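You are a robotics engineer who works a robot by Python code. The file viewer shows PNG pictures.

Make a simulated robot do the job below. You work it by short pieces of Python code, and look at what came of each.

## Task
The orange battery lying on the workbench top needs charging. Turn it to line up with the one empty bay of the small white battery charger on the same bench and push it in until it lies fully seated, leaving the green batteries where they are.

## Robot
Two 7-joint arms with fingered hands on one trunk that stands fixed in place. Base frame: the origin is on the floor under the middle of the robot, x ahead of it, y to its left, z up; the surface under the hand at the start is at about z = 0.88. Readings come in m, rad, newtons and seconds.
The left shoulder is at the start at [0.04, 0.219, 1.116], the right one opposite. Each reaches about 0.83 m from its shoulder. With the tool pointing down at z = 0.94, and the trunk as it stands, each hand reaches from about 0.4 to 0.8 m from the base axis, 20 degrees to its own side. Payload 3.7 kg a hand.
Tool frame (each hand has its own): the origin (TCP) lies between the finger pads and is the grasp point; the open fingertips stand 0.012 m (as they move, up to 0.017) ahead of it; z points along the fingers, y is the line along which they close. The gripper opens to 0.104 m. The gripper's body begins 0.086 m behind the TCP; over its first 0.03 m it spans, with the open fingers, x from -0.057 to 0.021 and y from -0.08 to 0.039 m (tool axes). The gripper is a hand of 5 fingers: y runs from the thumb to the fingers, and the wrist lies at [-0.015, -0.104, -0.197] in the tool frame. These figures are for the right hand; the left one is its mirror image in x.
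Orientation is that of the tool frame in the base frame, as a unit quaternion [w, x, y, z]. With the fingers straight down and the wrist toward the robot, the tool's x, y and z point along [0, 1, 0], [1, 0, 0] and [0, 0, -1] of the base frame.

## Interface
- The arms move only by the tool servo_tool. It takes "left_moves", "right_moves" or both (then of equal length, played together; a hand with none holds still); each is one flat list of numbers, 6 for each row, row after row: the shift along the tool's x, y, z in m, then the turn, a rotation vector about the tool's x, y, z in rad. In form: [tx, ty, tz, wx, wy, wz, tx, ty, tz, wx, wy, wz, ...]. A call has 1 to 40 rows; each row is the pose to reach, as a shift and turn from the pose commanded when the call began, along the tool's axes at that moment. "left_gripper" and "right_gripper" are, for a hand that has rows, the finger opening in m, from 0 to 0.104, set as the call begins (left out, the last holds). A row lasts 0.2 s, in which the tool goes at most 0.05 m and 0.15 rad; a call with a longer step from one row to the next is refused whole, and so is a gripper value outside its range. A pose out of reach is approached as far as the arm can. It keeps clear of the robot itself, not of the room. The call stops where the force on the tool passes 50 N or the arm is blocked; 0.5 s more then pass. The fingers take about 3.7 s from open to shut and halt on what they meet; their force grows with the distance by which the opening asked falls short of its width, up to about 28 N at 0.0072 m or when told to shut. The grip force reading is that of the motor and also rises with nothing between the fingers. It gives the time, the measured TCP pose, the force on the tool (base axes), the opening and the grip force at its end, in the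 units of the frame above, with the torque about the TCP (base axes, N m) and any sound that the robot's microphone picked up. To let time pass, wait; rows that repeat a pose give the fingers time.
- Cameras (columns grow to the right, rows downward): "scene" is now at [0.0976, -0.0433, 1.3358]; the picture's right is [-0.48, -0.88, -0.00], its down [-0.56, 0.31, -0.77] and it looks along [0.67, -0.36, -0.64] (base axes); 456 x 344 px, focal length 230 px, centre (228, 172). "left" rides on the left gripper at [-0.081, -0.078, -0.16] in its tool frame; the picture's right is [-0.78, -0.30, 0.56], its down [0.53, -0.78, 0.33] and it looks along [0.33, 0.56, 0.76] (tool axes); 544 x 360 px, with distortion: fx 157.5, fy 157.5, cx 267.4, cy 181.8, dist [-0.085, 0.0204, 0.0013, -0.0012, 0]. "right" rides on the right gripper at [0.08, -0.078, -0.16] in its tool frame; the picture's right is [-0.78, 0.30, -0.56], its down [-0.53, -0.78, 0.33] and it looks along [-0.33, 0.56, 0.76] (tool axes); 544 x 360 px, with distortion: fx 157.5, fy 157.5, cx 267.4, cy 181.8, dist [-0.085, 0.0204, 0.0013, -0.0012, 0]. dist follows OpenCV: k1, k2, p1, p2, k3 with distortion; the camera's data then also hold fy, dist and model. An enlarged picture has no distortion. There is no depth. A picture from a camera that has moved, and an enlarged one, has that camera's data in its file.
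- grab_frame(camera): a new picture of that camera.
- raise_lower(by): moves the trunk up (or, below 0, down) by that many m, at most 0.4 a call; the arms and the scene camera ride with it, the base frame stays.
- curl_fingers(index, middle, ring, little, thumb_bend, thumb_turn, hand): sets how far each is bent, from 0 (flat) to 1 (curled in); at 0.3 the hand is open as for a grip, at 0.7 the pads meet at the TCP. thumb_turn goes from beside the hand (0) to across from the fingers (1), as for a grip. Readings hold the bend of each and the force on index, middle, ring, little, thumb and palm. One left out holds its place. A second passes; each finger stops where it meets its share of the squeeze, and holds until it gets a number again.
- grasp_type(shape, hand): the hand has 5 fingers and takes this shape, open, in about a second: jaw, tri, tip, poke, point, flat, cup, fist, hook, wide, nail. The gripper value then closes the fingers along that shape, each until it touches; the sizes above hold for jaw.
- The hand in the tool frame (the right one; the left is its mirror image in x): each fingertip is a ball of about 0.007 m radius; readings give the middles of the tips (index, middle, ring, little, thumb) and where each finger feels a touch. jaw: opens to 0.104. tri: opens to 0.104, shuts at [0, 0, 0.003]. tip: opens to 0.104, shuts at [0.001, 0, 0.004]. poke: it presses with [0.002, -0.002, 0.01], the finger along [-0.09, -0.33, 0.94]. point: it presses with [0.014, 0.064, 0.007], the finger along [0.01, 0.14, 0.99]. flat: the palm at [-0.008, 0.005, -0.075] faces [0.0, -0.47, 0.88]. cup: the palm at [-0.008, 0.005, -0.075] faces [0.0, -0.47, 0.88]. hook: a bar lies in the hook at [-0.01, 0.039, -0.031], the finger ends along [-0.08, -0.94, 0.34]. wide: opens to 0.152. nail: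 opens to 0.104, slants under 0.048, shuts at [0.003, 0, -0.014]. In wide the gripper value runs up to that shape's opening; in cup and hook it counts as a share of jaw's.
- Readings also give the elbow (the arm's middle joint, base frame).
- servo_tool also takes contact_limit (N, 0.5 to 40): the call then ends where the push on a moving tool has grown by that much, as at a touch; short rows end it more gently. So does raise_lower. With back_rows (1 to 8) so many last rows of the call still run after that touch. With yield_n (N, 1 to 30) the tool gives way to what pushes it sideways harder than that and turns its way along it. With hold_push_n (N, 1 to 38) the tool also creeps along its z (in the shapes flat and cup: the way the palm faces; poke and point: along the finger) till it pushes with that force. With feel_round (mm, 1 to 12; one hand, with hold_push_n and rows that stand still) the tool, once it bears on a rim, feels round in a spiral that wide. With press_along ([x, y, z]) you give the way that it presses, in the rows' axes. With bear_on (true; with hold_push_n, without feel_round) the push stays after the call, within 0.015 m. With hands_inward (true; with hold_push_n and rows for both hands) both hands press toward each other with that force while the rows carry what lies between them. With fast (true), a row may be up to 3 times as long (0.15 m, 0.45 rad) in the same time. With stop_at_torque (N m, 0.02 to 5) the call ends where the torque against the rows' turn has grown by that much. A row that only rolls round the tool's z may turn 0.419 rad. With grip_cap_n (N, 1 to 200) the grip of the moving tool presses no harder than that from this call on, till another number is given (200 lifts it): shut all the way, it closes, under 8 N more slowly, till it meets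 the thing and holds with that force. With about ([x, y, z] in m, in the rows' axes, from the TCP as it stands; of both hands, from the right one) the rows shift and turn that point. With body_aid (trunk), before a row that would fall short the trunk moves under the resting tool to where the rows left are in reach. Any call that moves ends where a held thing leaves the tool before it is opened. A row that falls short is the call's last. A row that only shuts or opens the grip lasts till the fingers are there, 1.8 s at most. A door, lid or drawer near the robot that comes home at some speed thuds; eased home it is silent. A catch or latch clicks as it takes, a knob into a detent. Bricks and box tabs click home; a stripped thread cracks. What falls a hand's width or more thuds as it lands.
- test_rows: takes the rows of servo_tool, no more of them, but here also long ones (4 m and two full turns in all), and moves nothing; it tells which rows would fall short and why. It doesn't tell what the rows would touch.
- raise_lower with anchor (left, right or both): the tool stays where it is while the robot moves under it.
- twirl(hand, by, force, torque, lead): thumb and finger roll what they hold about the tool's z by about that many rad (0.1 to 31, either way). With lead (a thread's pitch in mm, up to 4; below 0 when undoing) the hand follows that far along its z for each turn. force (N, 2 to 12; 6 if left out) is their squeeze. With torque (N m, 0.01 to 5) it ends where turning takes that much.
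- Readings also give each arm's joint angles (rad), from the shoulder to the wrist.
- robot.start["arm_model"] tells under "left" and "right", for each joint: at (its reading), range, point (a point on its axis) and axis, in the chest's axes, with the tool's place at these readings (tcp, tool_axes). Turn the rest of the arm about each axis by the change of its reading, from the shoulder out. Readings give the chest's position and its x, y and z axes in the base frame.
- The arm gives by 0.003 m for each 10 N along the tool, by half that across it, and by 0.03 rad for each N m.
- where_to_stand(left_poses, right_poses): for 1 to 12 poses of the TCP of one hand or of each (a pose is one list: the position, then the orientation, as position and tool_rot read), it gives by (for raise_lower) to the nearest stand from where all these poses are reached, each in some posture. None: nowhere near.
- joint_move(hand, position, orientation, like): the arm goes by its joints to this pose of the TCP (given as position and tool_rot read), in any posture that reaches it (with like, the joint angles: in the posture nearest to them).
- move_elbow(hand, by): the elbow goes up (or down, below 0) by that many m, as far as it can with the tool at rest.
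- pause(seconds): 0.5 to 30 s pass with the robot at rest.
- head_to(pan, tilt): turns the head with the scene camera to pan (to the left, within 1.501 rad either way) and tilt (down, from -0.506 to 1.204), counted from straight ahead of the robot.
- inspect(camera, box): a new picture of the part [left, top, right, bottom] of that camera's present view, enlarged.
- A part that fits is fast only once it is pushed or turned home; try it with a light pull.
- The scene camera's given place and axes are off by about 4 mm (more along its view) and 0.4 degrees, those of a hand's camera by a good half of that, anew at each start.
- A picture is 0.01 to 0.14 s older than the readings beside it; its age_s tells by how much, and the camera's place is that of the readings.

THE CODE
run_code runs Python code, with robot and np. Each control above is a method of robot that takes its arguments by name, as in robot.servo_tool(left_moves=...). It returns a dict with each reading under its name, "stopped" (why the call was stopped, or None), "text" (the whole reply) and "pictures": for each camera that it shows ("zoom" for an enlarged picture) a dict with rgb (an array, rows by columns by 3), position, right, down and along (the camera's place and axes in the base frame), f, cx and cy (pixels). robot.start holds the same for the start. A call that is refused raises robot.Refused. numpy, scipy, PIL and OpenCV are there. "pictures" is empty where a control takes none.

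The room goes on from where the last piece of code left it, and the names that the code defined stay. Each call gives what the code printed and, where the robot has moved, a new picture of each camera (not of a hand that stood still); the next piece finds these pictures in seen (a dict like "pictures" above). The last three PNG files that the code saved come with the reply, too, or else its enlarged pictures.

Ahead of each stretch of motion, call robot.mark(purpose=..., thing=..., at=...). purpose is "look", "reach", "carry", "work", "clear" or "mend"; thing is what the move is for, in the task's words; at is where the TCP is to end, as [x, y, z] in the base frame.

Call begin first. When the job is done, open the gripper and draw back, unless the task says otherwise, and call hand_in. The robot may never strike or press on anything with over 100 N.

Request:
begin()

```text
The code runs in /workdir/runs/start0.
time_s: 0.0
left_position: [0.5673, 0.0264, 1.126]
left_tool_rot: [0.0, 0.707, 0.707, 0.0]
left_contact_force: [-0.1, 0.0, -0.5]
left_moment: [0.05, -0.02, -0.02]
left_grip_width: 0.1034
left_grip_force: 0.1
left_shape: jaw
left_bend: [0.3, 0.3, 0.3, 0.3, 0.3, 0.97]
left_finger forces: [0.0, 0.1, 0.0, 0.0, 0.0, 0.0]
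left_fingertips: [[-0.0061, 0.0576, 0.003], [0.0105, 0.0594, 0.0041], [0.0276, 0.0599, 0.0004], [0.0429, 0.0571, -0.0191], [0.0006, -0.0594, 0.0009]]
left_joint angles: [1.904, 0.272, -1.374, 1.344, 1.253, -1.606, 1.038]
left_elbow: [0.3314, 0.285, 1.2212]
right_position: [0.347, -0.3523, 1.0721]
right_tool_rot: [-0.001, 0.707, 0.707, -0.001]
right_contact_force: [-0.5, 0.0, -0.1]
right_moment: [-0.01, 0.02, 0.0]
right_grip_width: 0.1038
right_grip_force: 0.0
right_shape: jaw
right_bend: [0.3, 0.3, 0.3, 0.3, 0.3, 0.97]
right_finger forces: [0.1, 0.0, 0.0, 0.0, 0.0, 0.0]
right_fingertips: [[0.007, 0.0581, 0.0024], [-0.0111, 0.0591, 0.0034], [-0.0274, 0.0593, -0.0002], [-0.0426, 0.057, -0.019], [-0.0003, -0.0596, 0.0014]]
right_joint angles: [0.651, 1.354, 0.127, 2.279, 1.489, -1.812, 0.686]
right_elbow: [0.0976, -0.5307, 1.0749]
trunk travel left (down, up): [-0.353, 0.118]
chest position: [0.0005, -0.002, 1.1148]
chest axes: [[1.0, -0.0002, -0.0015], [0.0002, 1.0, 0.0017], [0.0015, -0.0017, 1.0]]
head pan, tilt: [-0.497, 0.696]
at 0 s; pictures: scene, right, left
```

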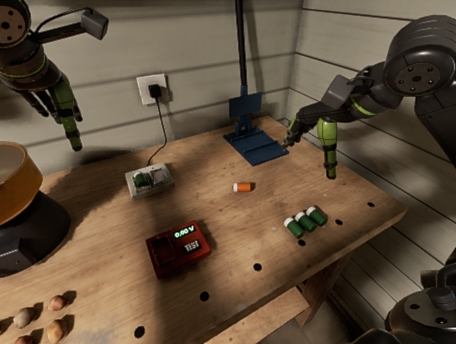

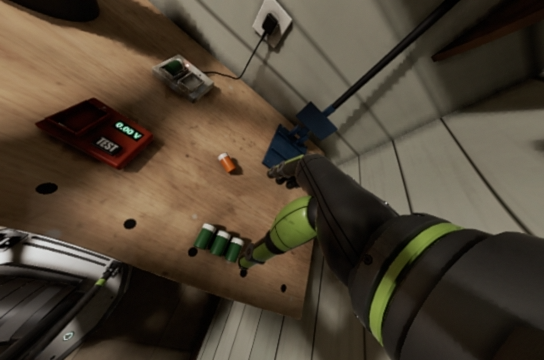

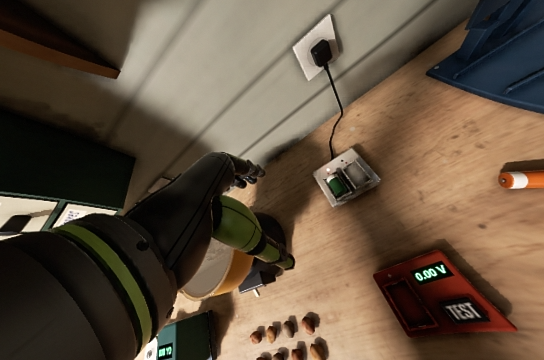

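```python
from PIL import Image
import os
print(robot.start.keys())
def save(p,name):
    Image.fromarray(np.asarray(p['rgb']).astype(np.uint8)).save(name)
def zoom(cam,box,name):
    r=robot.inspect(camera=cam,box=box); p=r['pictures']['zoom']; save(p,name)
    print(name,{k:(v if k!='rgb' else v.shape) for k,v in p.items()}); return p
z1=zoom('scene',[115,150,185,210],'z1.png')
z2=zoom('left',[305,135,390,215],'z2.png')
z3=zoom('scene',[213,165,273,210],'z3.png')
print(robot.start['arm_model'])
```

```text
dict_keys(['stopped', 'text', 'time_s', 'left_position', 'left_tool_rot', 'left_contact_force', 'left_moment', 'left_grip_width', 'left_grip_force', 'left_shape', 'left_bend', 'left_finger forces', 'left_fingertips', 'left_joint angles', 'left_elbow', 'right_position', 'right_tool_rot', 'right_contact_force', 'right_moment', 'right_grip_width', 'right_grip_force', 'right_shape', 'right_bend', 'right_finger forces', 'right_fingertips', 'right_joint angles', 'right_elbow', 'trunk travel left (down, up)', 'chest position', 'chest axes', 'head pan, tilt', 'pictures', 'arm_model'])
z1.png {'position': array([ 0.0976, -0.0433,  1.3358]), 'right': array([-4.770e-01, -8.789e-01, -7.000e-04]), 'down': array([-0.5649,  0.3072, -0.7658]), 'along': array([ 0.6733, -0.3649, -0.6431]), 'f': 1320.4, 'cx': 675.2, 'cy': 126.1, 'age_s': 0.072, 'rgb': (344, 456, 3)}
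z2.png {'position': array([ 0.4905, -0.056 ,  1.2853]), 'right': array([-0.2958, -0.7767, -0.5561]), 'down': array([-0.7774,  0.534 , -0.3324]), 'along': array([ 0.5552,  0.3339, -0.7618]), 'f': 667.3, 'cx': -83.9, 'cy': 210.7, 'age_s': 0.071, 'rgb': (358, 544, 3)}
z3.png {'position': array([ 0.0976, -0.0433,  1.3358]), 'right': array([-4.770e-01, -8.789e-01, -7.000e-04]), 'down': array([-0.5649,  0.3072, -0.7658]), 'along': array([ 0.6733, -0.3649, -0.6431]), 'f': 1750.3, 'cx': 114.0, 'cy': 54.2, 'age_s': 0.072, 'rgb': (344, 456, 3)}
{'left': {'at': [1.9045, 0.2721, -1.3741, 1.3439, 1.25367, -1.60623, 1.03777], 'range': [[-1.15192, 2.96706], [-0.40143, 2.56563], [-2.56563, 2.56563], [0.03491, 2.51327], [-2.86234, 2.86234], [-2.00713, 2.00713], [-3.00197, 3.00197]], 'point': [[0.0383, 0.1525, 0.0004], [0.0383, 0.221, 0.0003], [0.1249, 0.2466, 0.0304], [0.3305, 0.2875, 0.1061], [0.3834, 0.2165, 0.1427], [0.46, 0.0454, 0.2098], [0.4931, 0.0453, 0.1659]], 'axis': [[0.0, -1.0, 0.0017], [-0.329, 0.0016, 0.9443], [-0.9096, -0.2693, -0.3165], [0.3723, -0.1898, -0.9085], [-0.3844, 0.8594, -0.3371], [-0.6865, -0.5103, -0.518], [-0.6031, 0.0018, 0.7977]], 'slides': [False, False, False, False, False, False, False], 'tcp': [0.5647, 0.0299, 0.0127], 'tool_axes': [[-0.0009, 1.0, -0.0029], [1.0, 0.0009, 0.0016], [0.0016, -0.0029, -1.0]]}, 'right': {'at': [0.65171, 1.3542, 0.12776, 2.2801, 1.48946, -1.812, 0.68539], 'range': [[-1.15192, 2.96706], [-0.40143, 2.56563], [-2.56563, 2.56563], [0.03491, 2.51327], [-2.86234, 2.86234], [-2.00713, 2.00713], [-3.00197, 3.00197]], 'point': [[0.0383, -0.1488, 0.0009], [0.0383, -0.2173, 0.001], [0.0507, -0.3103, -0.0151], [0.094, -0.5277, -0.0386], [0.1479, -0.4851, 0.0282], [0.2385, -0.3624, 0.1561], [0.2717, -0.3625, 0.1123]], 'axis': [[0.0, -1.0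, 0.0017], [-0.7942, -0.001, -0.6077], [0.1306, -0.9769, -0.1691], [-0.6899, -0.212, 0.6922], [0.4552, 0.6164, 0.6425], [0.505, -0.7731, 0.3839], [0.6034, -0.0019, -0.7975]], 'slides': [False, False, False, False, False, False, False], 'tcp': [0.3433, -0.3479, -0.041], 'tool_axes': [[-0.0002, 1.0, -0.0025], [1.0, 0.0002, 0.0019], [0.0019, -0.0025, -1.0]]}}
at 0 s; pictures: z1.png, z2.png, z3.png
```

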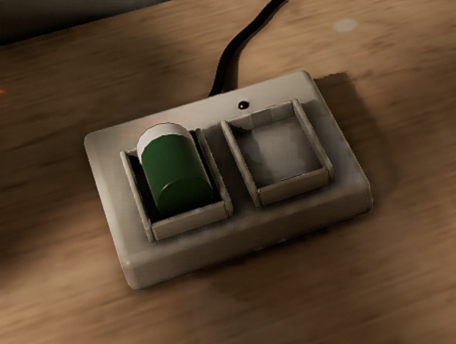

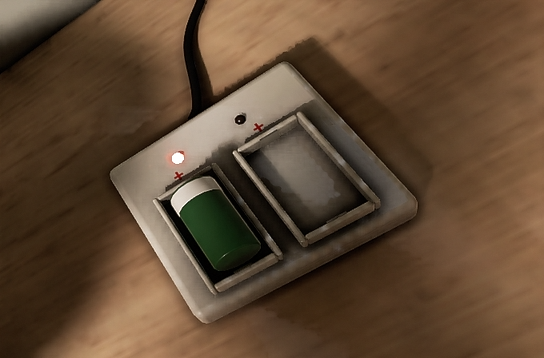

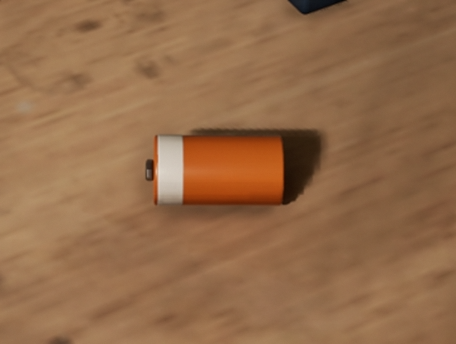

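```python
z4=zoom('right',[145,45,220,110],'z4.png')
z5=zoom('right',[200,143,255,183],'z5.png')
z6=zoom('left',[490,160,544,200],'z6.png')
```

```text
z4.png {'position': array([ 0.2685, -0.2717,  1.2329]), 'right': array([ 0.2957, -0.7773,  0.5552]), 'down': array([-0.777 , -0.5339, -0.3337]), 'along': array([ 0.5558, -0.3327, -0.7618]), 'f': 742.0, 'cx': 700.5, 'cy': 705.7, 'age_s': 0.072, 'rgb': (358, 544, 3)}
z5.png {'position': array([ 0.2685, -0.2717,  1.2329]), 'right': array([ 0.2957, -0.7773,  0.5552]), 'down': array([-0.777 , -0.5339, -0.3337]), 'along': array([ 0.5558, -0.3327, -0.7618]), 'f': 1385.2, 'cx': 628.6, 'cy': 348.1, 'age_s': 0.072, 'rgb': (358, 544, 3)}
z6.png {'position': array([ 0.4905, -0.056 ,  1.2853]), 'right': array([-0.2958, -0.7767, -0.5561]), 'down': array([-0.7774,  0.534 , -0.3324]), 'along': array([ 0.5552,  0.3339, -0.7618]), 'f': 1284.6, 'cx': -1922.3, 'cy': 199.7, 'age_s': 0.071, 'rgb': (358, 544, 3)}
at 0 s; pictures: z4.png, z5.png, z6.png
```

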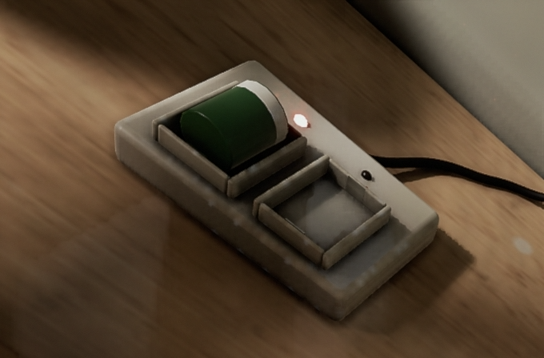

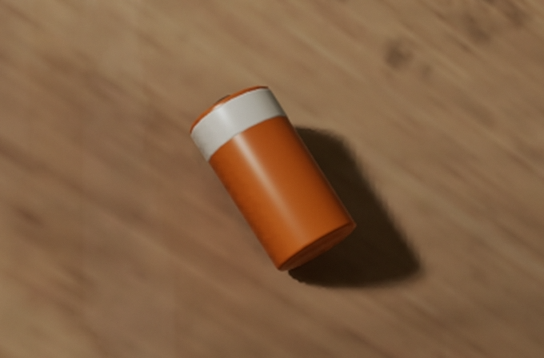

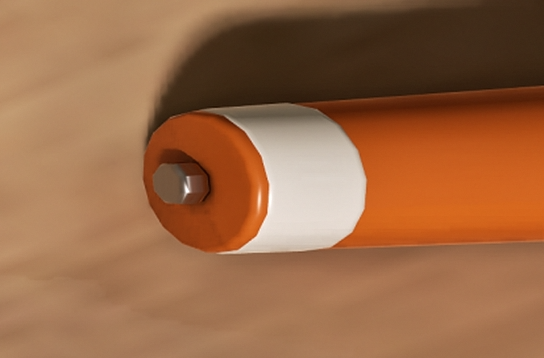

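```python
np.set_printoptions(precision=4,suppress=True,linewidth=160)
def ray(p,u,v):
    d=np.array(p['along'])+np.array(p['right'])*(u-p['cx'])/p['f']+np.array(p['down'])*(v-p['cy'])/p['f']
    return np.array(p['position']),d/np.linalg.norm(d)
def proj(p,X):
    d=np.asarray(X)-np.array(p['position'])
    z=d@np.array(p['along'])
    return np.stack([p['cx']+p['f']*(d@np.array(p['right']))/z,p['cy']+p['f']*(d@np.array(p['down']))/z],-1)
def tri(obs):
    A=np.zeros((3,3));b=np.zeros(3)
    for p,u,v in obs:
        o,d=ray(p,u,v);M=np.eye(3)-np.outer(d,d);A+=M;b+=M@o
    X=np.linalg.solve(A,b)
    res=[np.linalg.norm(np.cross(X-ray(p,u,v)[0],ray(p,u,v)[1])) for p,u,v in obs]
    return X,np.array(res)
def onz(p,u,v,z):
    o,d=ray(p,u,v);return o+d*(z-o[2])/d[2]
print('led',tri([(z1,243.5,105),(z2,240,119.5),(z4,366,175)]))
print('bay BL',tri([(z1,222,122),(z2,236,152),(z4,328,158)]))
print('bay BR',tri([(z1,297,100),(z2,300,112),(z4,389,206)]))
print('bay FR',tri([(z1,332,168),(z2,379,202),(z4,326,255)]))
print('bay FL',tri([(z1,253,194),(z2,304,244),(z4,255,202)]))
print('nub',tri([(z3,147,170),(z6,170,183),(z5,221,100)]))
print('mid',tri([(z3,219,170),(z5,272,176)]))
for n,p in (('a',z1),('b',z2),('c',z4)):
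    Image.fromarray(p['rgb']).resize((p['rgb'].shape[1]*2,p['rgb'].shape[0]*2),Image.LANCZOS).save(n+'.png')
```

```text
led (array([ 0.6934, -0.1004,  0.8936]), array([0.005 , 0.0028, 0.0038]))
bay BL (array([ 0.6735, -0.0869,  0.9016]), array([0.0044, 0.0026, 0.0035]))
bay BR (array([ 0.6725, -0.125 ,  0.9033]), array([0.0057, 0.0033, 0.0044]))
bay FR (array([ 0.6086, -0.125 ,  0.9042]), array([0.0046, 0.0024, 0.0038]))
bay FL (array([ 0.6087, -0.0863,  0.903 ]), array([0.0038, 0.0018, 0.0032]))
nub (array([ 0.5091, -0.2779,  0.8866]), array([0.0042, 0.003 , 0.0036]))
mid (array([ 0.494 , -0.2993,  0.8885]), array([0.0039, 0.0039]))
at 0 s; pictures: a.png, b.png, c.png
```

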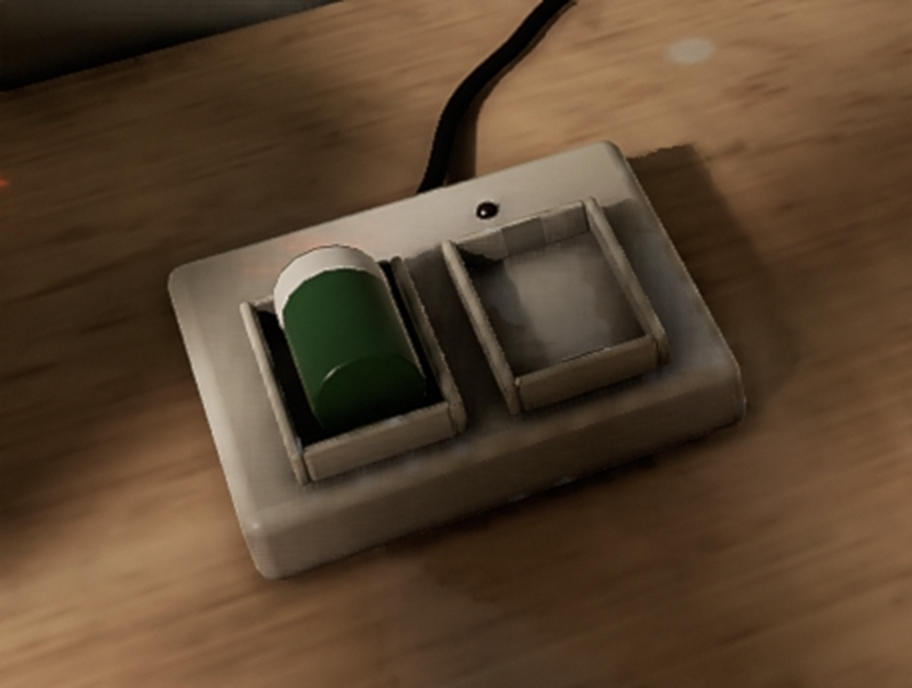

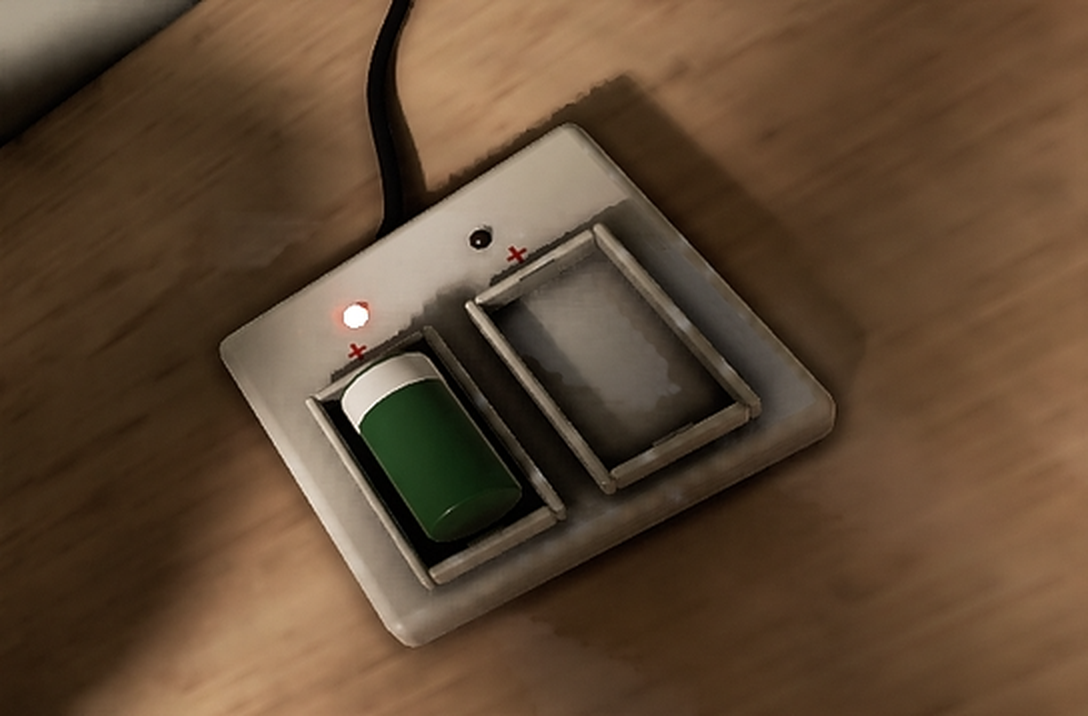

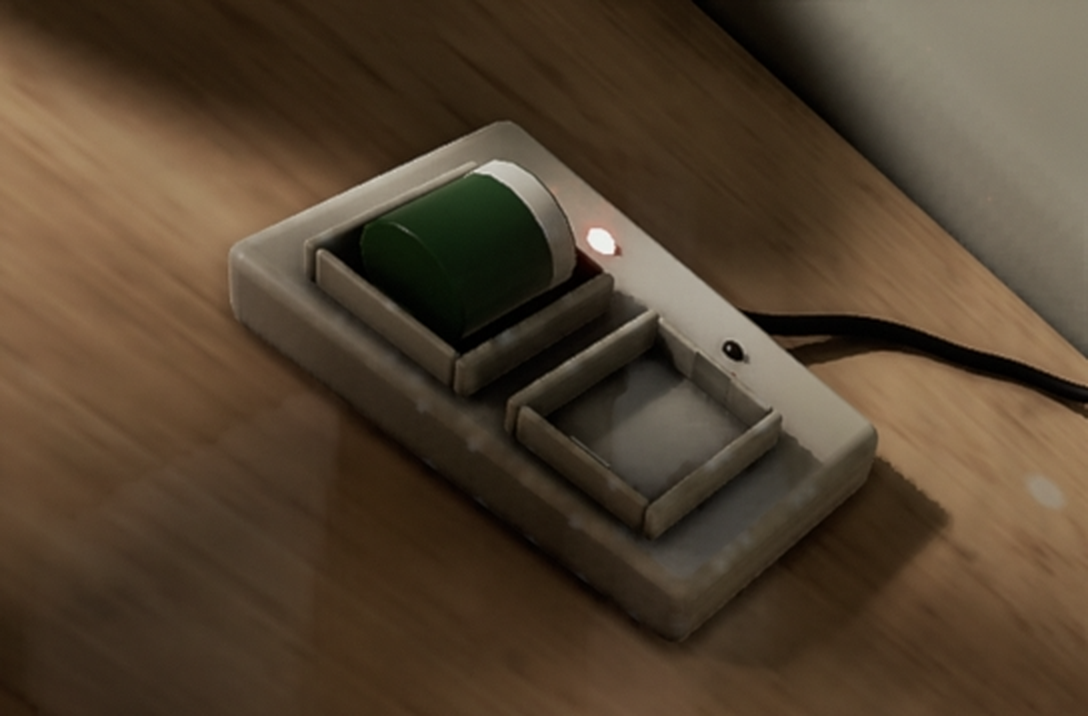

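```python
import cv2
from scipy.spatial.transform import Rotation as Rot
from scipy.optimize import least_squares
def zq(cam,box):
    return robot.inspect(camera=cam,box=[int(b) for b in box])['pictures']['zoom']
def tiles(cam,x0,y0,x1,y1,w,h):
    out=[]
    for y in np.arange(y0,y1,h):
        for x in np.arange(x0,x1,w):
            W,H=(456,344) if cam=='scene' else (544,360)
            xx=min(x,W-w);yy=min(y,H-h)
            out.append(zq(cam,[xx,yy,xx+w,yy+h]))
    return out
T={}
T['s0']=tiles('scene',90,140,390,320,100,75)
T['r0']=tiles('right',60,30,300,270,90,60)
T['l0']=tiles('left',290,60,544,340,90,60)
X0,X1,Y0,Y1,RES=0.25,0.80,-0.55,0.10,0.0006
def ortho(ps,z,X0=X0,X1=X1,Y0=Y0,Y1=Y1,RES=RES):
    xs=np.arange(X1,X0,-RES);ys=np.arange(Y1,Y0,-RES)
    G=np.stack(np.meshgrid(xs,ys,indexing='ij')+[np.full((len(xs),len(ys)),z)] if isinstance(np.meshgrid(xs,ys),list) else list(np.meshgrid(xs,ys,indexing='ij'))+[np.full((len(xs),len(ys)),z)],-1)
    img=np.zeros(G.shape,np.uint8)
    for p in ps:
        uv=proj(p,G).astype(np.float32);h,w=p['rgb'].shape[:2]
        m=(uv[...,0]>1)&(uv[...,0]<w-2)&(uv[...,1]>1)&(uv[...,1]<h-2)&((G-p['position'])@p['along']>0)
        im=cv2.remap(np.asarray(p['rgb']),uv[...,0],uv[...,1],cv2.INTER_LINEAR);img[m]=im[m]
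    return img
O={k:ortho(v,0.876) for k,v in T.items()}
for k in O: Image.fromarray(O[k]).save('o_'+k+'.png')
```

```text
at 0 s; pictures: o_s0.png, o_r0.png, o_l0.png
```

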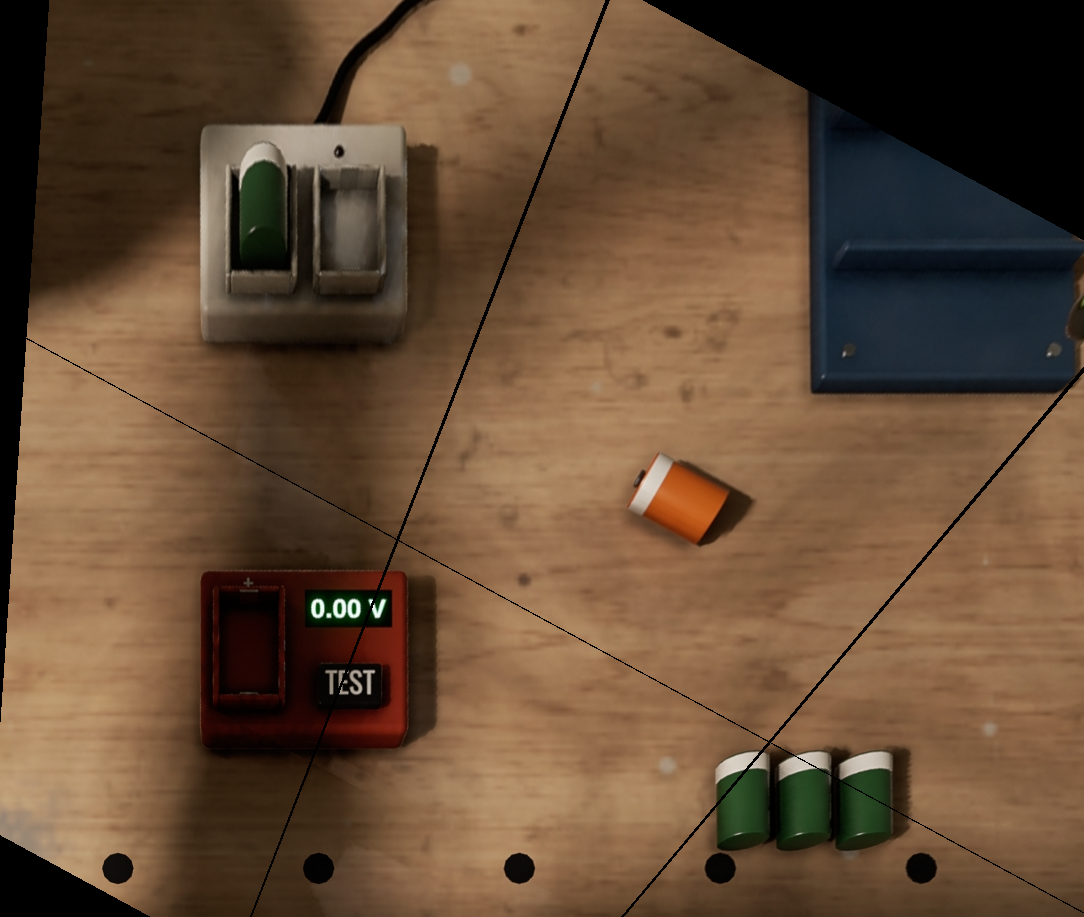

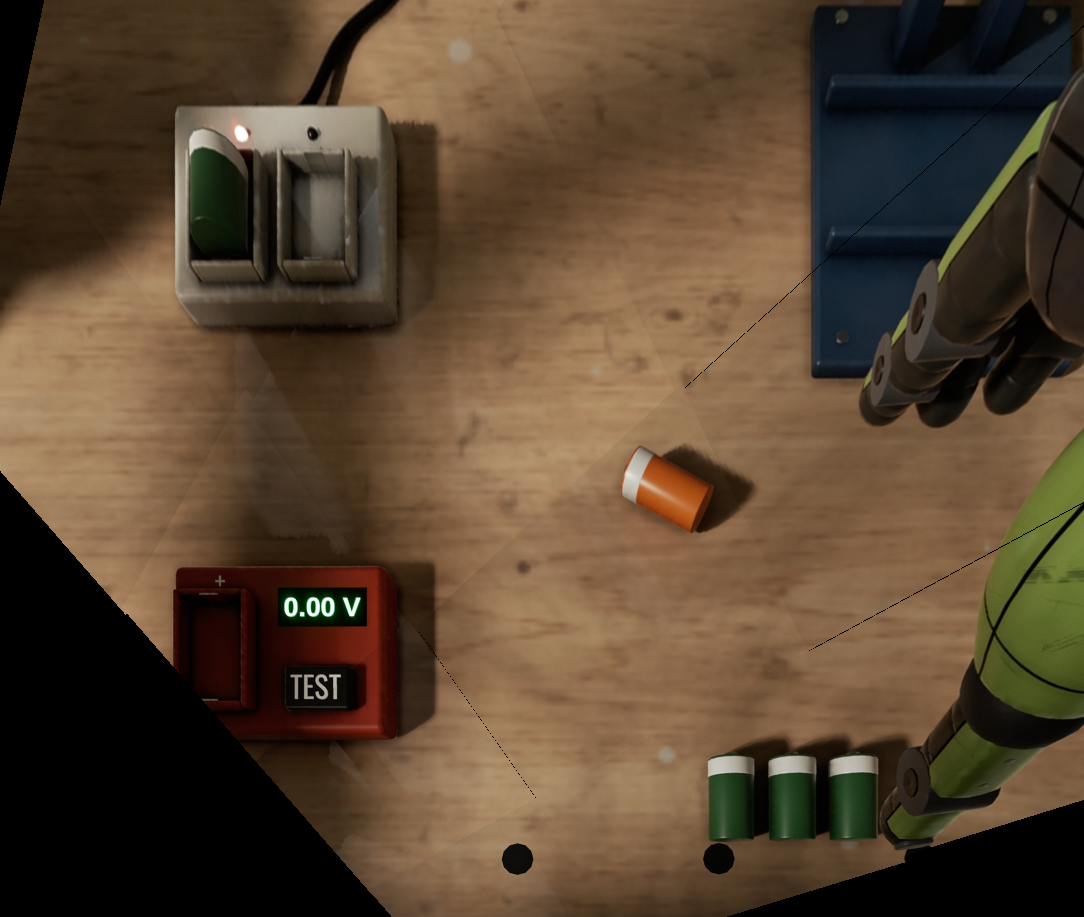

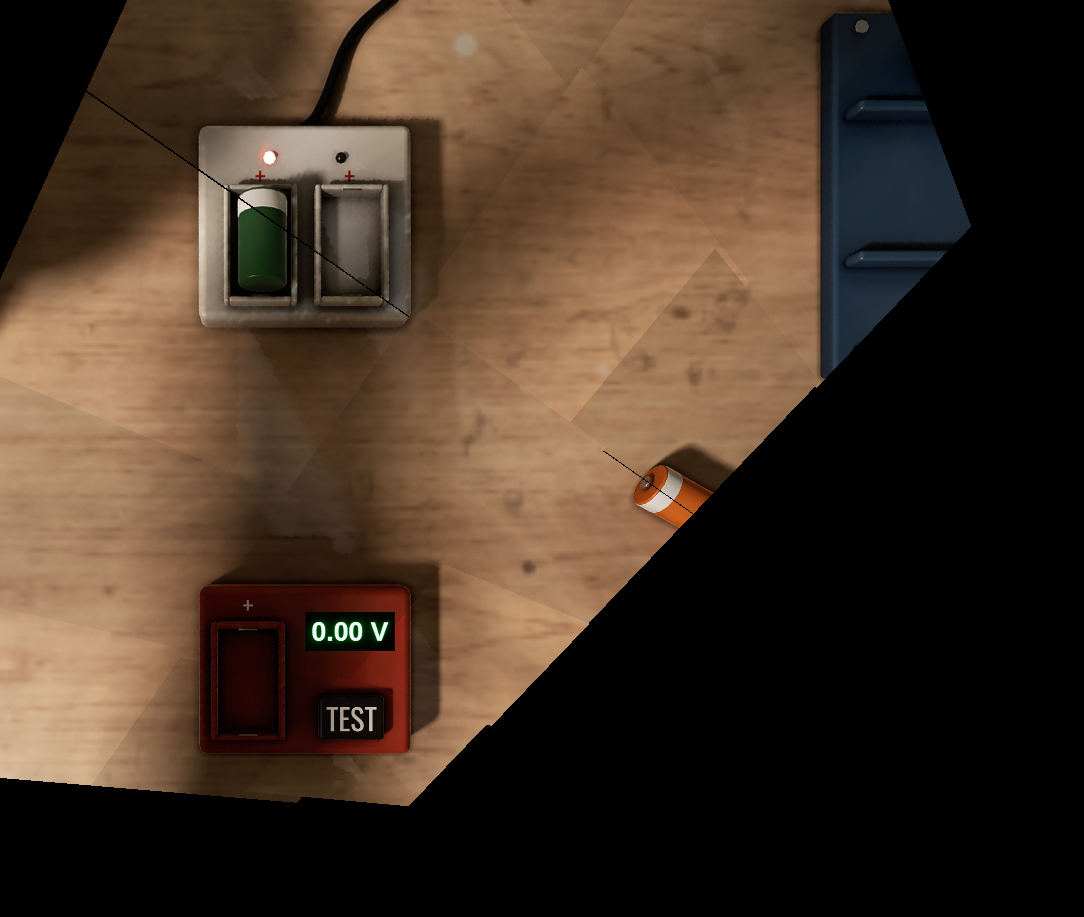

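```python
def o2w(u,v,z=0.876): return np.array([X1-v*RES,Y1-u*RES,z])
def hp(im):
    g=np.log(cv2.cvtColor(im,cv2.COLOR_RGB2GRAY).astype(np.float32)+10)
    return cv2.GaussianBlur(g,(0,0),1.3)-cv2.GaussianBlur(g,(0,0),8)
def woodmask(im):
    r,g,b=[im[...,i].astype(float) for i in range(3)]
    return (r>45)&(g/(r+1)>0.58)&(g/(r+1)<0.83)&(b/(r+1)<0.66)&(b/(r+1)>0.25)
def match(A,B,pts,h=28,s=40,thr=0.6):
    a,b=hp(A),hp(B);ma,mb=woodmask(A),woodmask(B);out={}
    for i,(u,v) in enumerate(pts):
        if u-h-s<0 or v-h-s<0 or u+h+s>=a.shape[1] or v+h+s>=a.shape[0]: continue
        if ma[v-h-6:v+h+6,u-h-6:u+h+6].mean()<0.995: continue
        R=cv2.matchTemplate(b[v-h-s:v+h+s+1,u-h-s:u+h+s+1],a[v-h:v+h+1,u-h:u+h+1],cv2.TM_CCOEFF_NORMED)
        _,m,_,(x,y)=cv2.minMaxLoc(R)
        if m<thr or x in(0,2*s) or y in (0,2*s): continue
        uu,vv=u+x-s,v+y-s
        if mb[max(vv-h-6,0):vv+h+6,max(uu-h-6,0):uu+h+6].mean()<0.995: continue
        dx=0.5*(R[y,x-1]-R[y,x+1])/(R[y,x-1]-2*R[y,x]+R[y,x+1]);dy=0.5*(R[y-1,x]-R[y+1,x])/(R[y-1,x]-2*R[y,x]+R[y+1,x])
        out[i]=(uu+dx,vv+dy,m)
    return out
pts=[(u,v) for u in range(70,1020,35) for v in range(70,850,35)]
def Rcam(p):
    M=np.stack([p['right'],p['down'],p['along']],1);U,_,Vt=np.linalg.svd(M);return U@Vt
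V={k:dict(cam=k[0],pos=np.array(T[k][0]['position']),R=Rcam(T[k][0])) for k in T}
def dcam(k,W):
    d=V[k]['R'].T@(W-V[k]['pos']);return d/np.linalg.norm(d)
pairs=[]
def addpairs(a,b):
    m=match(O[a],O[b],pts)
    if m: pairs.append((a,b,np.array([dcam(a,o2w(*pts[i])) for i in m]),np.array([dcam(b,o2w(*m[i][:2])) for i in m])))
    print(a,b,len(m))
addpairs('s0','r0');addpairs('s0','l0');addpairs('r0','l0')
CI={'s':0,'r':6,'l':12}
def campose(k,x):
    i=CI[V[k]['cam']];R=V[k]['R']
    return V[k]['pos']+R@x[i:i+3],R@Rot.from_rotvec(x[i+3:i+6]).as_matrix()
def hit(k,d,x):
    o,R=campose(k,x);D=d@R.T;return o+D*((x[18]-o[2])/D[:,2])[:,None]
sig=np.r_[[0.003,0.003,0.005],[0.005]*3,[0.0018]*3,[0.003]*3,[0.0018]*3,[0.003]*3]
def res(x):
    r=[x[:18]/sig]
    for a,b,da,db in pairs:
        e=((hit(a,da,x)-hit(b,db,x))[:,:2]).ravel()/0.0007
        r.append(np.sign(e)*np.sqrt(np.log1p(e**2)))
    return np.concatenate(r)
def res0(x):
    return np.concatenate([x[:18]/sig]+[((hit(a,da,x)-hit(b,db,x))[:,:2]).ravel()/0.001 for a,b,da,db in pairs])
x0=least_squares(res0,np.r_[np.zeros(18),0.876],loss='soft_l1',x_scale=0.003).x
S=least_squares(res,x0,x_scale=0.003);xc=S.x
print(xc[:18].reshape(3,6),xc[18],np.sqrt(np.diag(np.linalg.inv(S.jac.T@S.jac))))
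for a,b,da,db in pairs: print(a,b,np.median(np.abs(hit(a,da,xc)-hit(b,db,xc)),0))
def fix(p,c,x=None):
    x=xc if x is None else x
    i=CI[c];R=Rcam(p);q=dict(p);q['position']=np.array(p['position'])+R@x[i:i+3];R=R@Rot.from_rotvec(x[i+3:i+6]).as_matrix()
    q['right'],q['down'],q['along']=R.T;return q
a,b,c=fix(z1,'s'),fix(z2,'l'),fix(z4,'r')
print('led',tri([(a,243.5,105),(b,240,119.5),(c,366,175)]))
print('bay BL',tri([(a,223.5,121),(b,235.5,152),(c,326,156)]))
print('bay BR',tri([(a,295,100),(b,299,113),(c,388,206)]))
print('bay FR',tri([(a,330,168),(b,377,203),(c,326,254)]))
print('bay FL',tri([(a,254,191),(b,304,243),(c,256,200)]))
print('nub',tri([(fix(z3,'s'),147,170),(fix(z6,'l'),168,183)]))
print('mid',tri([(fix(z3,'s'),219,170),(fix(z5,'r'),272,176)]))
```

```text
s0 r0 158
s0 l0 130
r0 l0 168
[[ 0.0002 -0.0014  0.0017  0.0101 -0.0055  0.0046]
 [ 0.0004 -0.0004 -0.001   0.002   0.0017  0.0018]
 [ 0.0008  0.0007  0.0009 -0.0019  0.0008  0.0009]] 0.8809886908488211 [0.0013 0.0015 0.0023 0.0007 0.0016 0.0013 0.0013 0.0015 0.0013 0.0012 0.001  0.0015 0.0015 0.0013 0.0014 0.0014 0.0015 0.0017 0.0029]
s0 r0 [0.0001 0.0001 0.    ]
s0 l0 [0.0001 0.0002 0.    ]
r0 l0 [0.0001 0.0001 0.    ]
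led (array([ 0.6888, -0.1005,  0.9037]), array([0.0002, 0.0001, 0.0001]))
bay BL (array([ 0.6682, -0.0871,  0.9127]), array([0.0001, 0.0001, 0.0001]))
bay BR (array([ 0.6686, -0.1239,  0.9126]), array([0.0006, 0.0002, 0.0004]))
bay FR (array([ 0.6065, -0.1238,  0.9129]), array([0.0002, 0.0005, 0.0006]))
bay FL (array([ 0.606 , -0.087 ,  0.9138]), array([0.0003, 0.0007, 0.0006]))
nub (array([ 0.5091, -0.276 ,  0.8933]), array([0.0001, 0.0001]))
mid (array([ 0.4949, -0.2978,  0.8959]), array([0.0006, 0.0006]))
at 0 s; pictures: none, as the robot has not moved
```

```python
def cylpts(c,yaw,L,r,pitch=0,n=48):
    a=np.array([np.cos(yaw)*np.cos(pitch),np.sin(yaw)*np.cos(pitch),np.sin(pitch)]);e1=np.array([-np.sin(yaw),np.cos(yaw),0]);e2=np.cross(a,e1)
    t=np.linspace(0,2*np.pi,n,endpoint=False);ring=r*(np.cos(t)[:,None]*e1+np.sin(t)[:,None]*e2)
    return np.array(c)+a*L/2+ring,np.array(c)-a*L/2+ring
def draw(p,polys,name=None,k=2):
    im=cv2.resize(np.asarray(p['rgb']),None,fx=k,fy=k,interpolation=cv2.INTER_CUBIC)
    for P in polys:
        uv=(proj(p,P)+0.5)*k-0.5
        cv2.polylines(im,[np.round(uv*16).astype(np.int32)],True,(0,255,255),1,cv2.LINE_AA,4)
    if name: Image.fromarray(im).save(name)
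    return im
def batmask(p):
    h=cv2.cvtColor(np.asarray(p['rgb']),cv2.COLOR_RGB2HSV)
    m=((h[...,1]>185)&(h[...,0]<14)&(h[...,2]>50))|((h[...,1]<55)&(h[...,2]>100))
    m=cv2.morphologyEx(m.astype(np.uint8),cv2.MORPH_CLOSE,np.ones((7,7)))
    m=cv2.morphologyEx(m,cv2.MORPH_OPEN,np.ones((3,3)))
    n,l,st,_=cv2.connectedComponentsWithStats(m);return np.argwhere(l==1+np.argmax(st[1:,4]))[:,::-1]
ang=np.linspace(0,2*np.pi,36,endpoint=False);DD=np.stack([np.cos(ang),np.sin(ang)])
vs=[fix(z3,'s'),fix(z5,'r')];sup=[(batmask(p)@DD).max(0) for p in vs]
def rb(q):
    P=np.vstack(cylpts(q[:3],*q[3:]))
    return np.concatenate([(proj(p,P)@DD).max(0)-s for p,s in zip(vs,sup)])
B=least_squares(rb,[0.495,-0.298,0.894,1.05,0.05,0.013],loss='soft_l1',x_scale=[.001,.001,.001,.02,.001,.001]);qb=B.x
print(qb,np.degrees(qb[3]),np.abs(B.fun).mean())
ims=[draw(p,cylpts(qb[:3],*qb[3:]),k=1)[:344] for p in vs+[fix(z6,'l')]]
Image.fromarray(np.hstack(ims)).save('a.png')
def rect(c,lx,ly,z): return np.array([[c[0]+sx*lx/2,c[1]+sy*ly/2,z] for sx,sy in((1,1),(1,-1),(-1,-1),(-1,1))])
bay=np.array([0.6373,-0.1055])
pol=list(cylpts([0.6373,-0.0565,0.916],0,qb[4],qb[5]))+[rect(bay,0.065,0.04,0.913),rect(bay,0.065,0.04,0.903)]
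draw(b,pol,'b.png');draw(c,pol,'c.png')
```

```text
[ 0.4961 -0.2987  0.894   1.0736  0.0467  0.012 ] 61.51108167673889 0.7919074468951026
at 0 s; pictures: a.png, b.png, c.png
```

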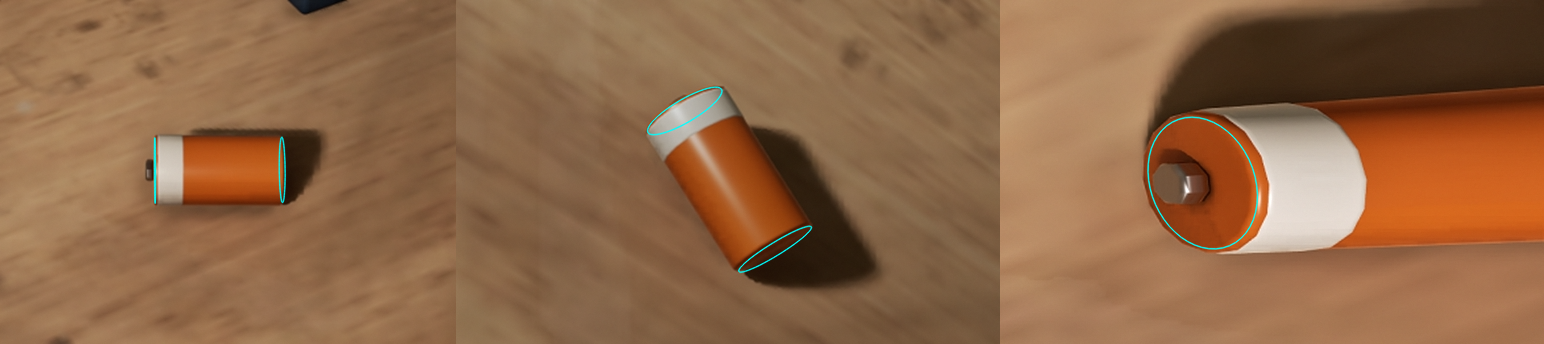

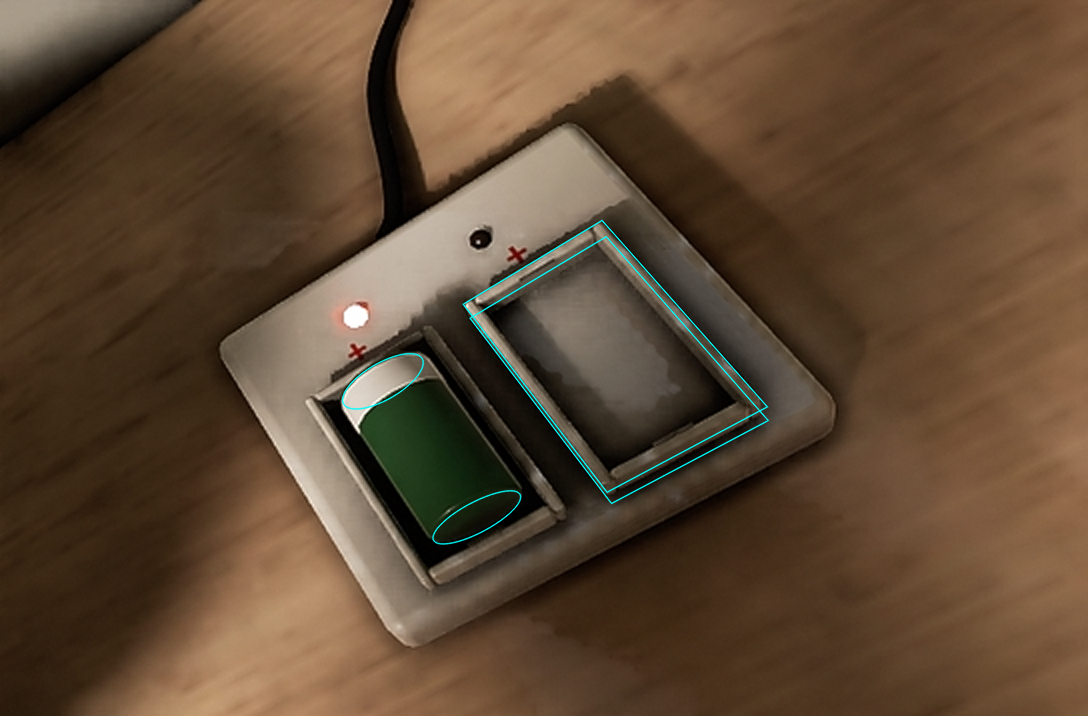

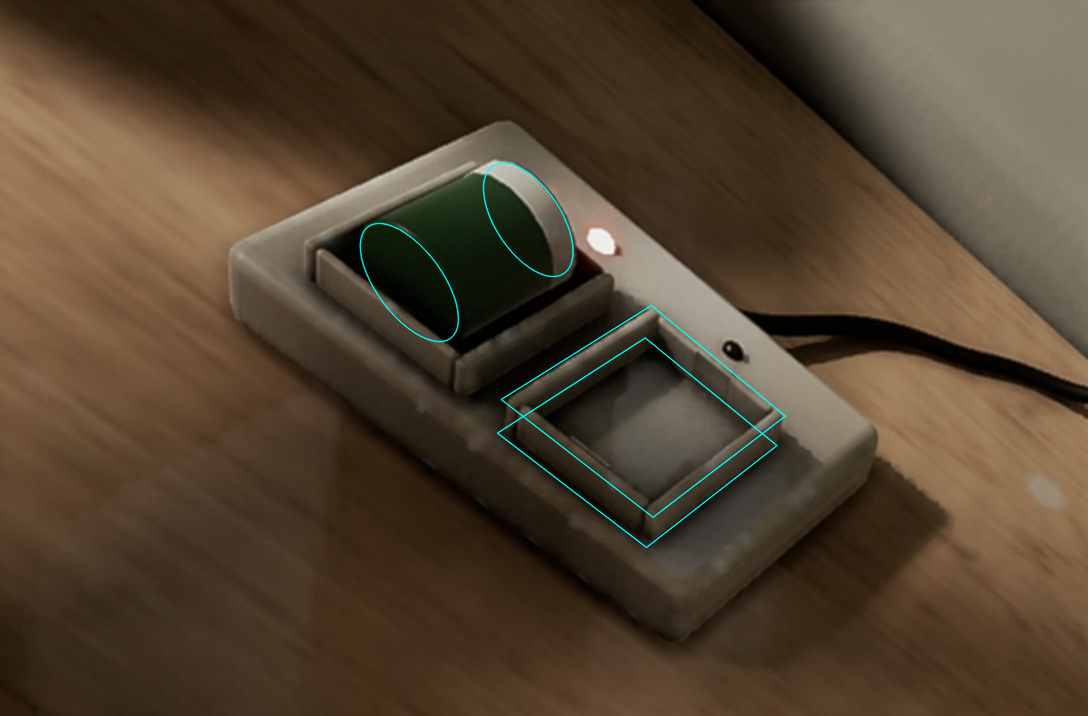

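```python
R0=np.array([[0,1,0],[1,0,0],[0,0,-1.]]).T
def Ryaw(y): return Rot.from_euler('z',y).as_matrix()@R0
def q2R(q): return Rot.from_quat([q[1],q[2],q[3],q[0]]).as_matrix()
def R2q(R):
    q=Rot.from_matrix(R).as_quat();return [q[3],q[0],q[1],q[2]]
cmd=[np.array(robot.start['right_position']),q2R(robot.start['right_tool_rot'])]
def rows(poses,c=None):
    p0,Rr=c or cmd;out=[]
    for p,R in poses: out+=list(Rr.T@(np.array(p)-p0))+list(Rot.from_matrix(Rr.T@R).as_rotvec())
    return [float(v) for v in out]
Rg=Ryaw(qb[3])
ps=[([0.494,-0.2975,0.95],Rg),([0.494,-0.2975,0.908],Rg),([0.494,-0.2975,0.96],Rg),([0.637,-0.103,0.96],R0),([0.637,-0.103,0.93],R0),([0.637,-0.103,0.98],R0),([0.55,-0.25,1.05],R0)]
print(robot.test_rows(right_moves=rows(ps))['text'])
print(robot.start['right_tool_rot'],robot.start['right_position'])
zz=zoom('scene',[0,0,200,160],'a.png');zz=zoom('scene',[256,20,456,190],'b.png')
```

```text
every row is in reach
right fingertips at the last pose, as now bent (base frame): [[0.607, -0.242, 1.049], [0.608, -0.259, 1.048], [0.608, -0.276, 1.052], [0.606, -0.291, 1.071], [0.49, -0.248, 1.049]]
[-0.001, 0.707, 0.707, -0.001] [0.347, -0.3523, 1.0721]
a.png {'position': array([ 0.0976, -0.0433,  1.3358]), 'right': array([-0.477 , -0.8789, -0.0007]), 'down': array([-0.5649,  0.3072, -0.7658]), 'along': array([ 0.6733, -0.3649, -0.6431]), 'f': 495.2, 'cx': 490.2, 'cy': 369.8, 'age_s': 0.072, 'rgb': (344, 456, 3)}
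b.png {'position': array([ 0.0976, -0.0433,  1.3358]), 'right': array([-0.477 , -0.8789, -0.0007]), 'down': array([-0.5649,  0.3072, -0.7658]), 'along': array([ 0.6733, -0.3649, -0.6431]), 'f': 466.0, 'cx': -5.4, 'cy': 307.6, 'age_s': 0.072, 'rgb': (344, 456, 3)}
at 0 s; pictures: scene, a.png, b.png
```

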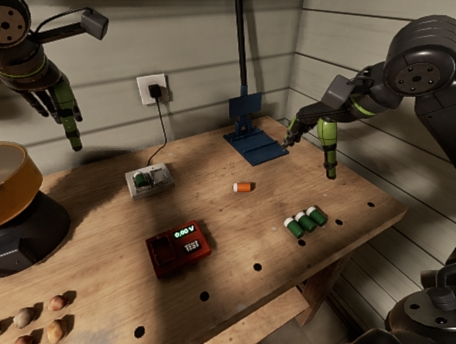

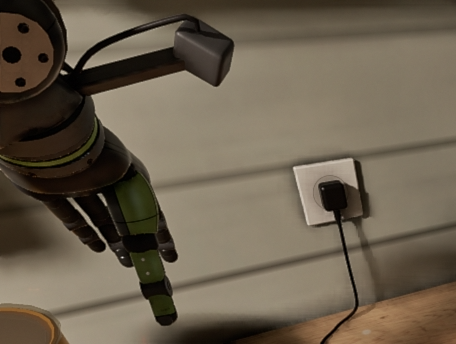

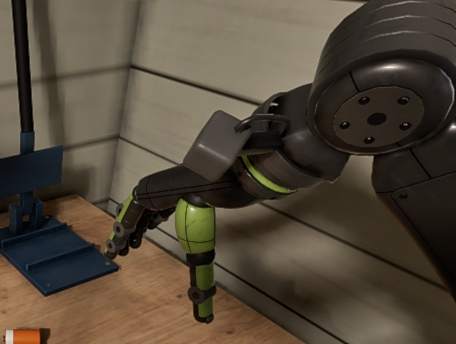

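```python
from math import comb
def path(ctrl,R1,n,rot_end=1.0,rot_start=0.0):
    P=[cmd[0]]+[np.array(c,float) for c in ctrl];m=len(P)-1;rv=Rot.from_matrix(cmd[1].T@R1).as_rotvec();out=[]
    sm=lambda t:(lambda u:u*u*(3-2*u))(min(max(t,0),1))
    for i in range(1,n+1):
        s=sm(i/n);p=sum(comb(m,k)*s**k*(1-s)**(m-k)*P[k] for k in range(m+1))
        out.append((p,cmd[1]@Rot.from_rotvec(rv*sm((i/n-rot_start)/(rot_end-rot_start))).as_matrix()))
    return out
def show(r):
    print('\n'.join(l for l in r['text'].split('\n') if not l.startswith('left_')))
def go(poses,**kw):
    global last
    last=robot.servo_tool(right_moves=rows(poses),**kw)
    if last['stopped'] or 'hold_push_n' in kw: cmd[:]=[np.array(last['right_position']),q2R(last['right_tool_rot'])]
    else: cmd[:]=[np.array(poses[-1][0]),poses[-1][1]]
    show(last);return last
pg=qb[:3]+Rg[:,0]*0.0024;pg[2]=0.94
robot.mark(purpose='reach',thing='orange battery',at=[float(pg[0]),float(pg[1]),0.909])
r=go(path([[pg[0]-0.01,pg[1]-0.004,1.03],pg],Rg,12),right_gripper=0.066)
```

```text
time_s: 3.5
right_position: [0.4929, -0.2955, 0.9425]
right_tool_rot: [-0.001, 0.248, 0.969, 0.001]
right_contact_force: [-0.2, 0.2, -0.2]
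right_moment: [-0.01, -0.03, 0.02]
right_grip_width: 0.0666
right_grip_force: 0.0
right_shape: jaw
right_bend: [0.44, 0.45, 0.44, 0.46, 0.45, 0.99]
right_finger forces: [0.1, 0.1, 0.0, 0.1, 0.0, 0.1]
right_fingertips: [[0.0056, 0.0395, 0.0036], [-0.0109, 0.0404, 0.0047], [-0.0268, 0.041, 0.0008], [-0.0421, 0.0403, -0.0121], [-0.0002, -0.0414, 0.0028]]
right_joint angles: [0.869, 0.902, -0.414, 1.623, 1.527, -1.595, -0.604]
right_elbow: [0.2065, -0.4638, 0.9982]
right joints allow a turn about the tool's z of: [3.491, -2.269]
trunk travel left (down, up): [-0.353, 0.118]
chest position: [0.0023, -0.002, 1.1145]
chest axes: [[1.0, 0.0, -0.0024], [0.0, 1.0, 0.0014], [0.0024, -0.0014, 1.0]]
head pan, tilt: [-0.497, 0.696]
at 3 s; pictures: scene, right
```

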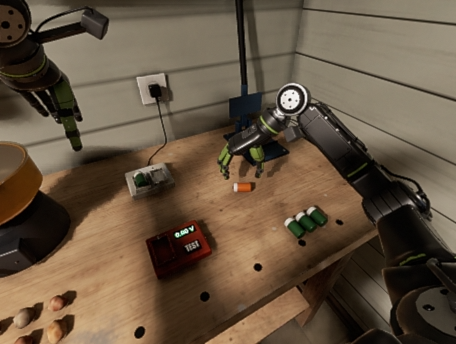

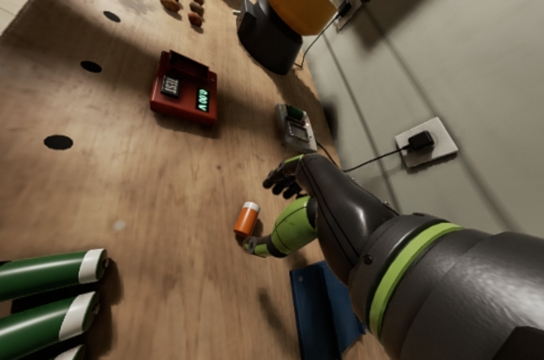

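```python
g=robot.grab_frame(camera='right');print(g['text']);print(g.keys())
print({k:v for k,v in g['pictures']['right'].items() if k!='rgb'})
def addview(k,ps,z=0.876):
    T[k]=ps;V[k]=dict(cam=k[0],pos=np.array(ps[0]['position']),R=Rcam(ps[0]));O[k]=ortho(ps,z)
addview('r1',tiles('right',60,60,330,360,90,60))
for k in('r0','s0','l0'): addpairs(k,'r1')
S=least_squares(res,xc,x_scale=0.003);xc1=S.x
print(xc1[:18].reshape(3,6),xc1[18],np.sqrt(np.diag(np.linalg.inv(S.jac.T@S.jac))))
for a_,b_,da,db in pairs: print(a_,b_,np.median(np.abs(hit(a_,da,xc1)-hit(b_,db,xc1)),0))
z7=zq('right',[210,165,320,265]);z8=zq('scene',[205,135,290,200])
z9=zq('right',[218,195,278,245])
vs=[fix(z3,'s',xc1),fix(z5,'r',xc1),fix(z9,'r',xc1)];sup=[(batmask(p)@DD).max(0) for p in vs]
B=least_squares(rb,qb,loss='soft_l1',x_scale=[.001,.001,.001,.02,.001,.001]);qb1=B.x
print(qb1,np.degrees(qb1[3]),np.abs(B.fun).mean())
# tool pose from camera data
Rt0=q2R(robot.start['right_tool_rot']);pt0=np.array(robot.start['right_position'])
Rct=Rt0.T@V['r0']['R'];pct=Rt0.T@(V['r0']['pos']-pt0)
def toolpose(p):
    R=Rcam(p)@Rct.T;return np.array(p['position'])-R@pct,R
tp,tR=toolpose(z7);print(tp,R2q(tR),cmd[0],R2q(cmd[1]))
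def balls(p,tips):
    t=np.linspace(0,2*np.pi,30);out=[]
    for c_ in tips:
        d=c_-p['position'];d/=np.linalg.norm(d);e1=np.cross(d,[0,0,1.]);e1/=np.linalg.norm(e1);e2=np.cross(d,e1)
        out.append(c_+0.007*(np.cos(t)[:,None]*e1+np.sin(t)[:,None]*e2))
    return out
tips=tp+np.array(last['right_fingertips'])@tR.T
for p,n in((fix(z7,'r',xc1),'a.png'),(fix(z8,'s',xc1),'b.png')):
    draw(p,list(cylpts(qb1[:3],*qb1[3:]))+balls(p,tips),n)
```

```text
taken
dict_keys(['stopped', 'text', 'taken', 'pictures'])
{'position': array([ 0.3858, -0.3267,  1.103 ]), 'right': array([ 0.8228, -0.116 ,  0.5563]), 'down': array([ 0.0944, -0.9374, -0.3352]), 'along': array([ 0.5604,  0.3283, -0.7604]), 'f': 157.5, 'cx': 267.4, 'cy': 181.8, 'fy': 157.5, 'dist': array([-0.085 ,  0.0204,  0.0013, -0.0012,  0.    ]), 'model': 'radial', 'age_s': 0.087}
r0 r1 98
s0 r1 58
l0 r1 67
[[-0.0002 -0.0002 -0.0006  0.0101 -0.0057  0.0046]
 [ 0.0002  0.0001 -0.0012  0.002   0.0018  0.0018]
 [-0.0008  0.0007  0.0018 -0.0016  0.0003  0.0008]] 0.8780316761168698 [0.0007 0.001  0.0009 0.0005 0.0015 0.0012 0.0007 0.0005 0.0009 0.0011 0.0007 0.0015 0.0008 0.0006 0.001  0.0013 0.0013 0.0015 0.0013]
s0 r0 [0.0001 0.0001 0.    ]
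s0 l0 [0.0001 0.0002 0.    ]
r0 l0 [0.0001 0.0001 0.    ]
r0 r1 [0.0001 0.0001 0.    ]
s0 r1 [0.0001 0.0002 0.    ]
l0 r1 [0.0001 0.0002 0.    ]
[ 0.4973 -0.299   0.8912  1.0744  0.047   0.0122] 61.55900938064712 1.0005827355146575
[ 0.4945 -0.2964  0.9424] [np.float64(0.0001860468616744607), np.float64(0.24851165999413552), np.float64(0.9686288309497721), np.float64(-0.00032876496515570676)] [ 0.494  -0.2976  0.94  ] [np.float64(1.9367570463653438e-19), np.float64(0.24605956155698974), np.float64(0.9692547096436426), np.float64(-7.750054928560558e-20)]
at 3 s; pictures: a.png, b.png
```

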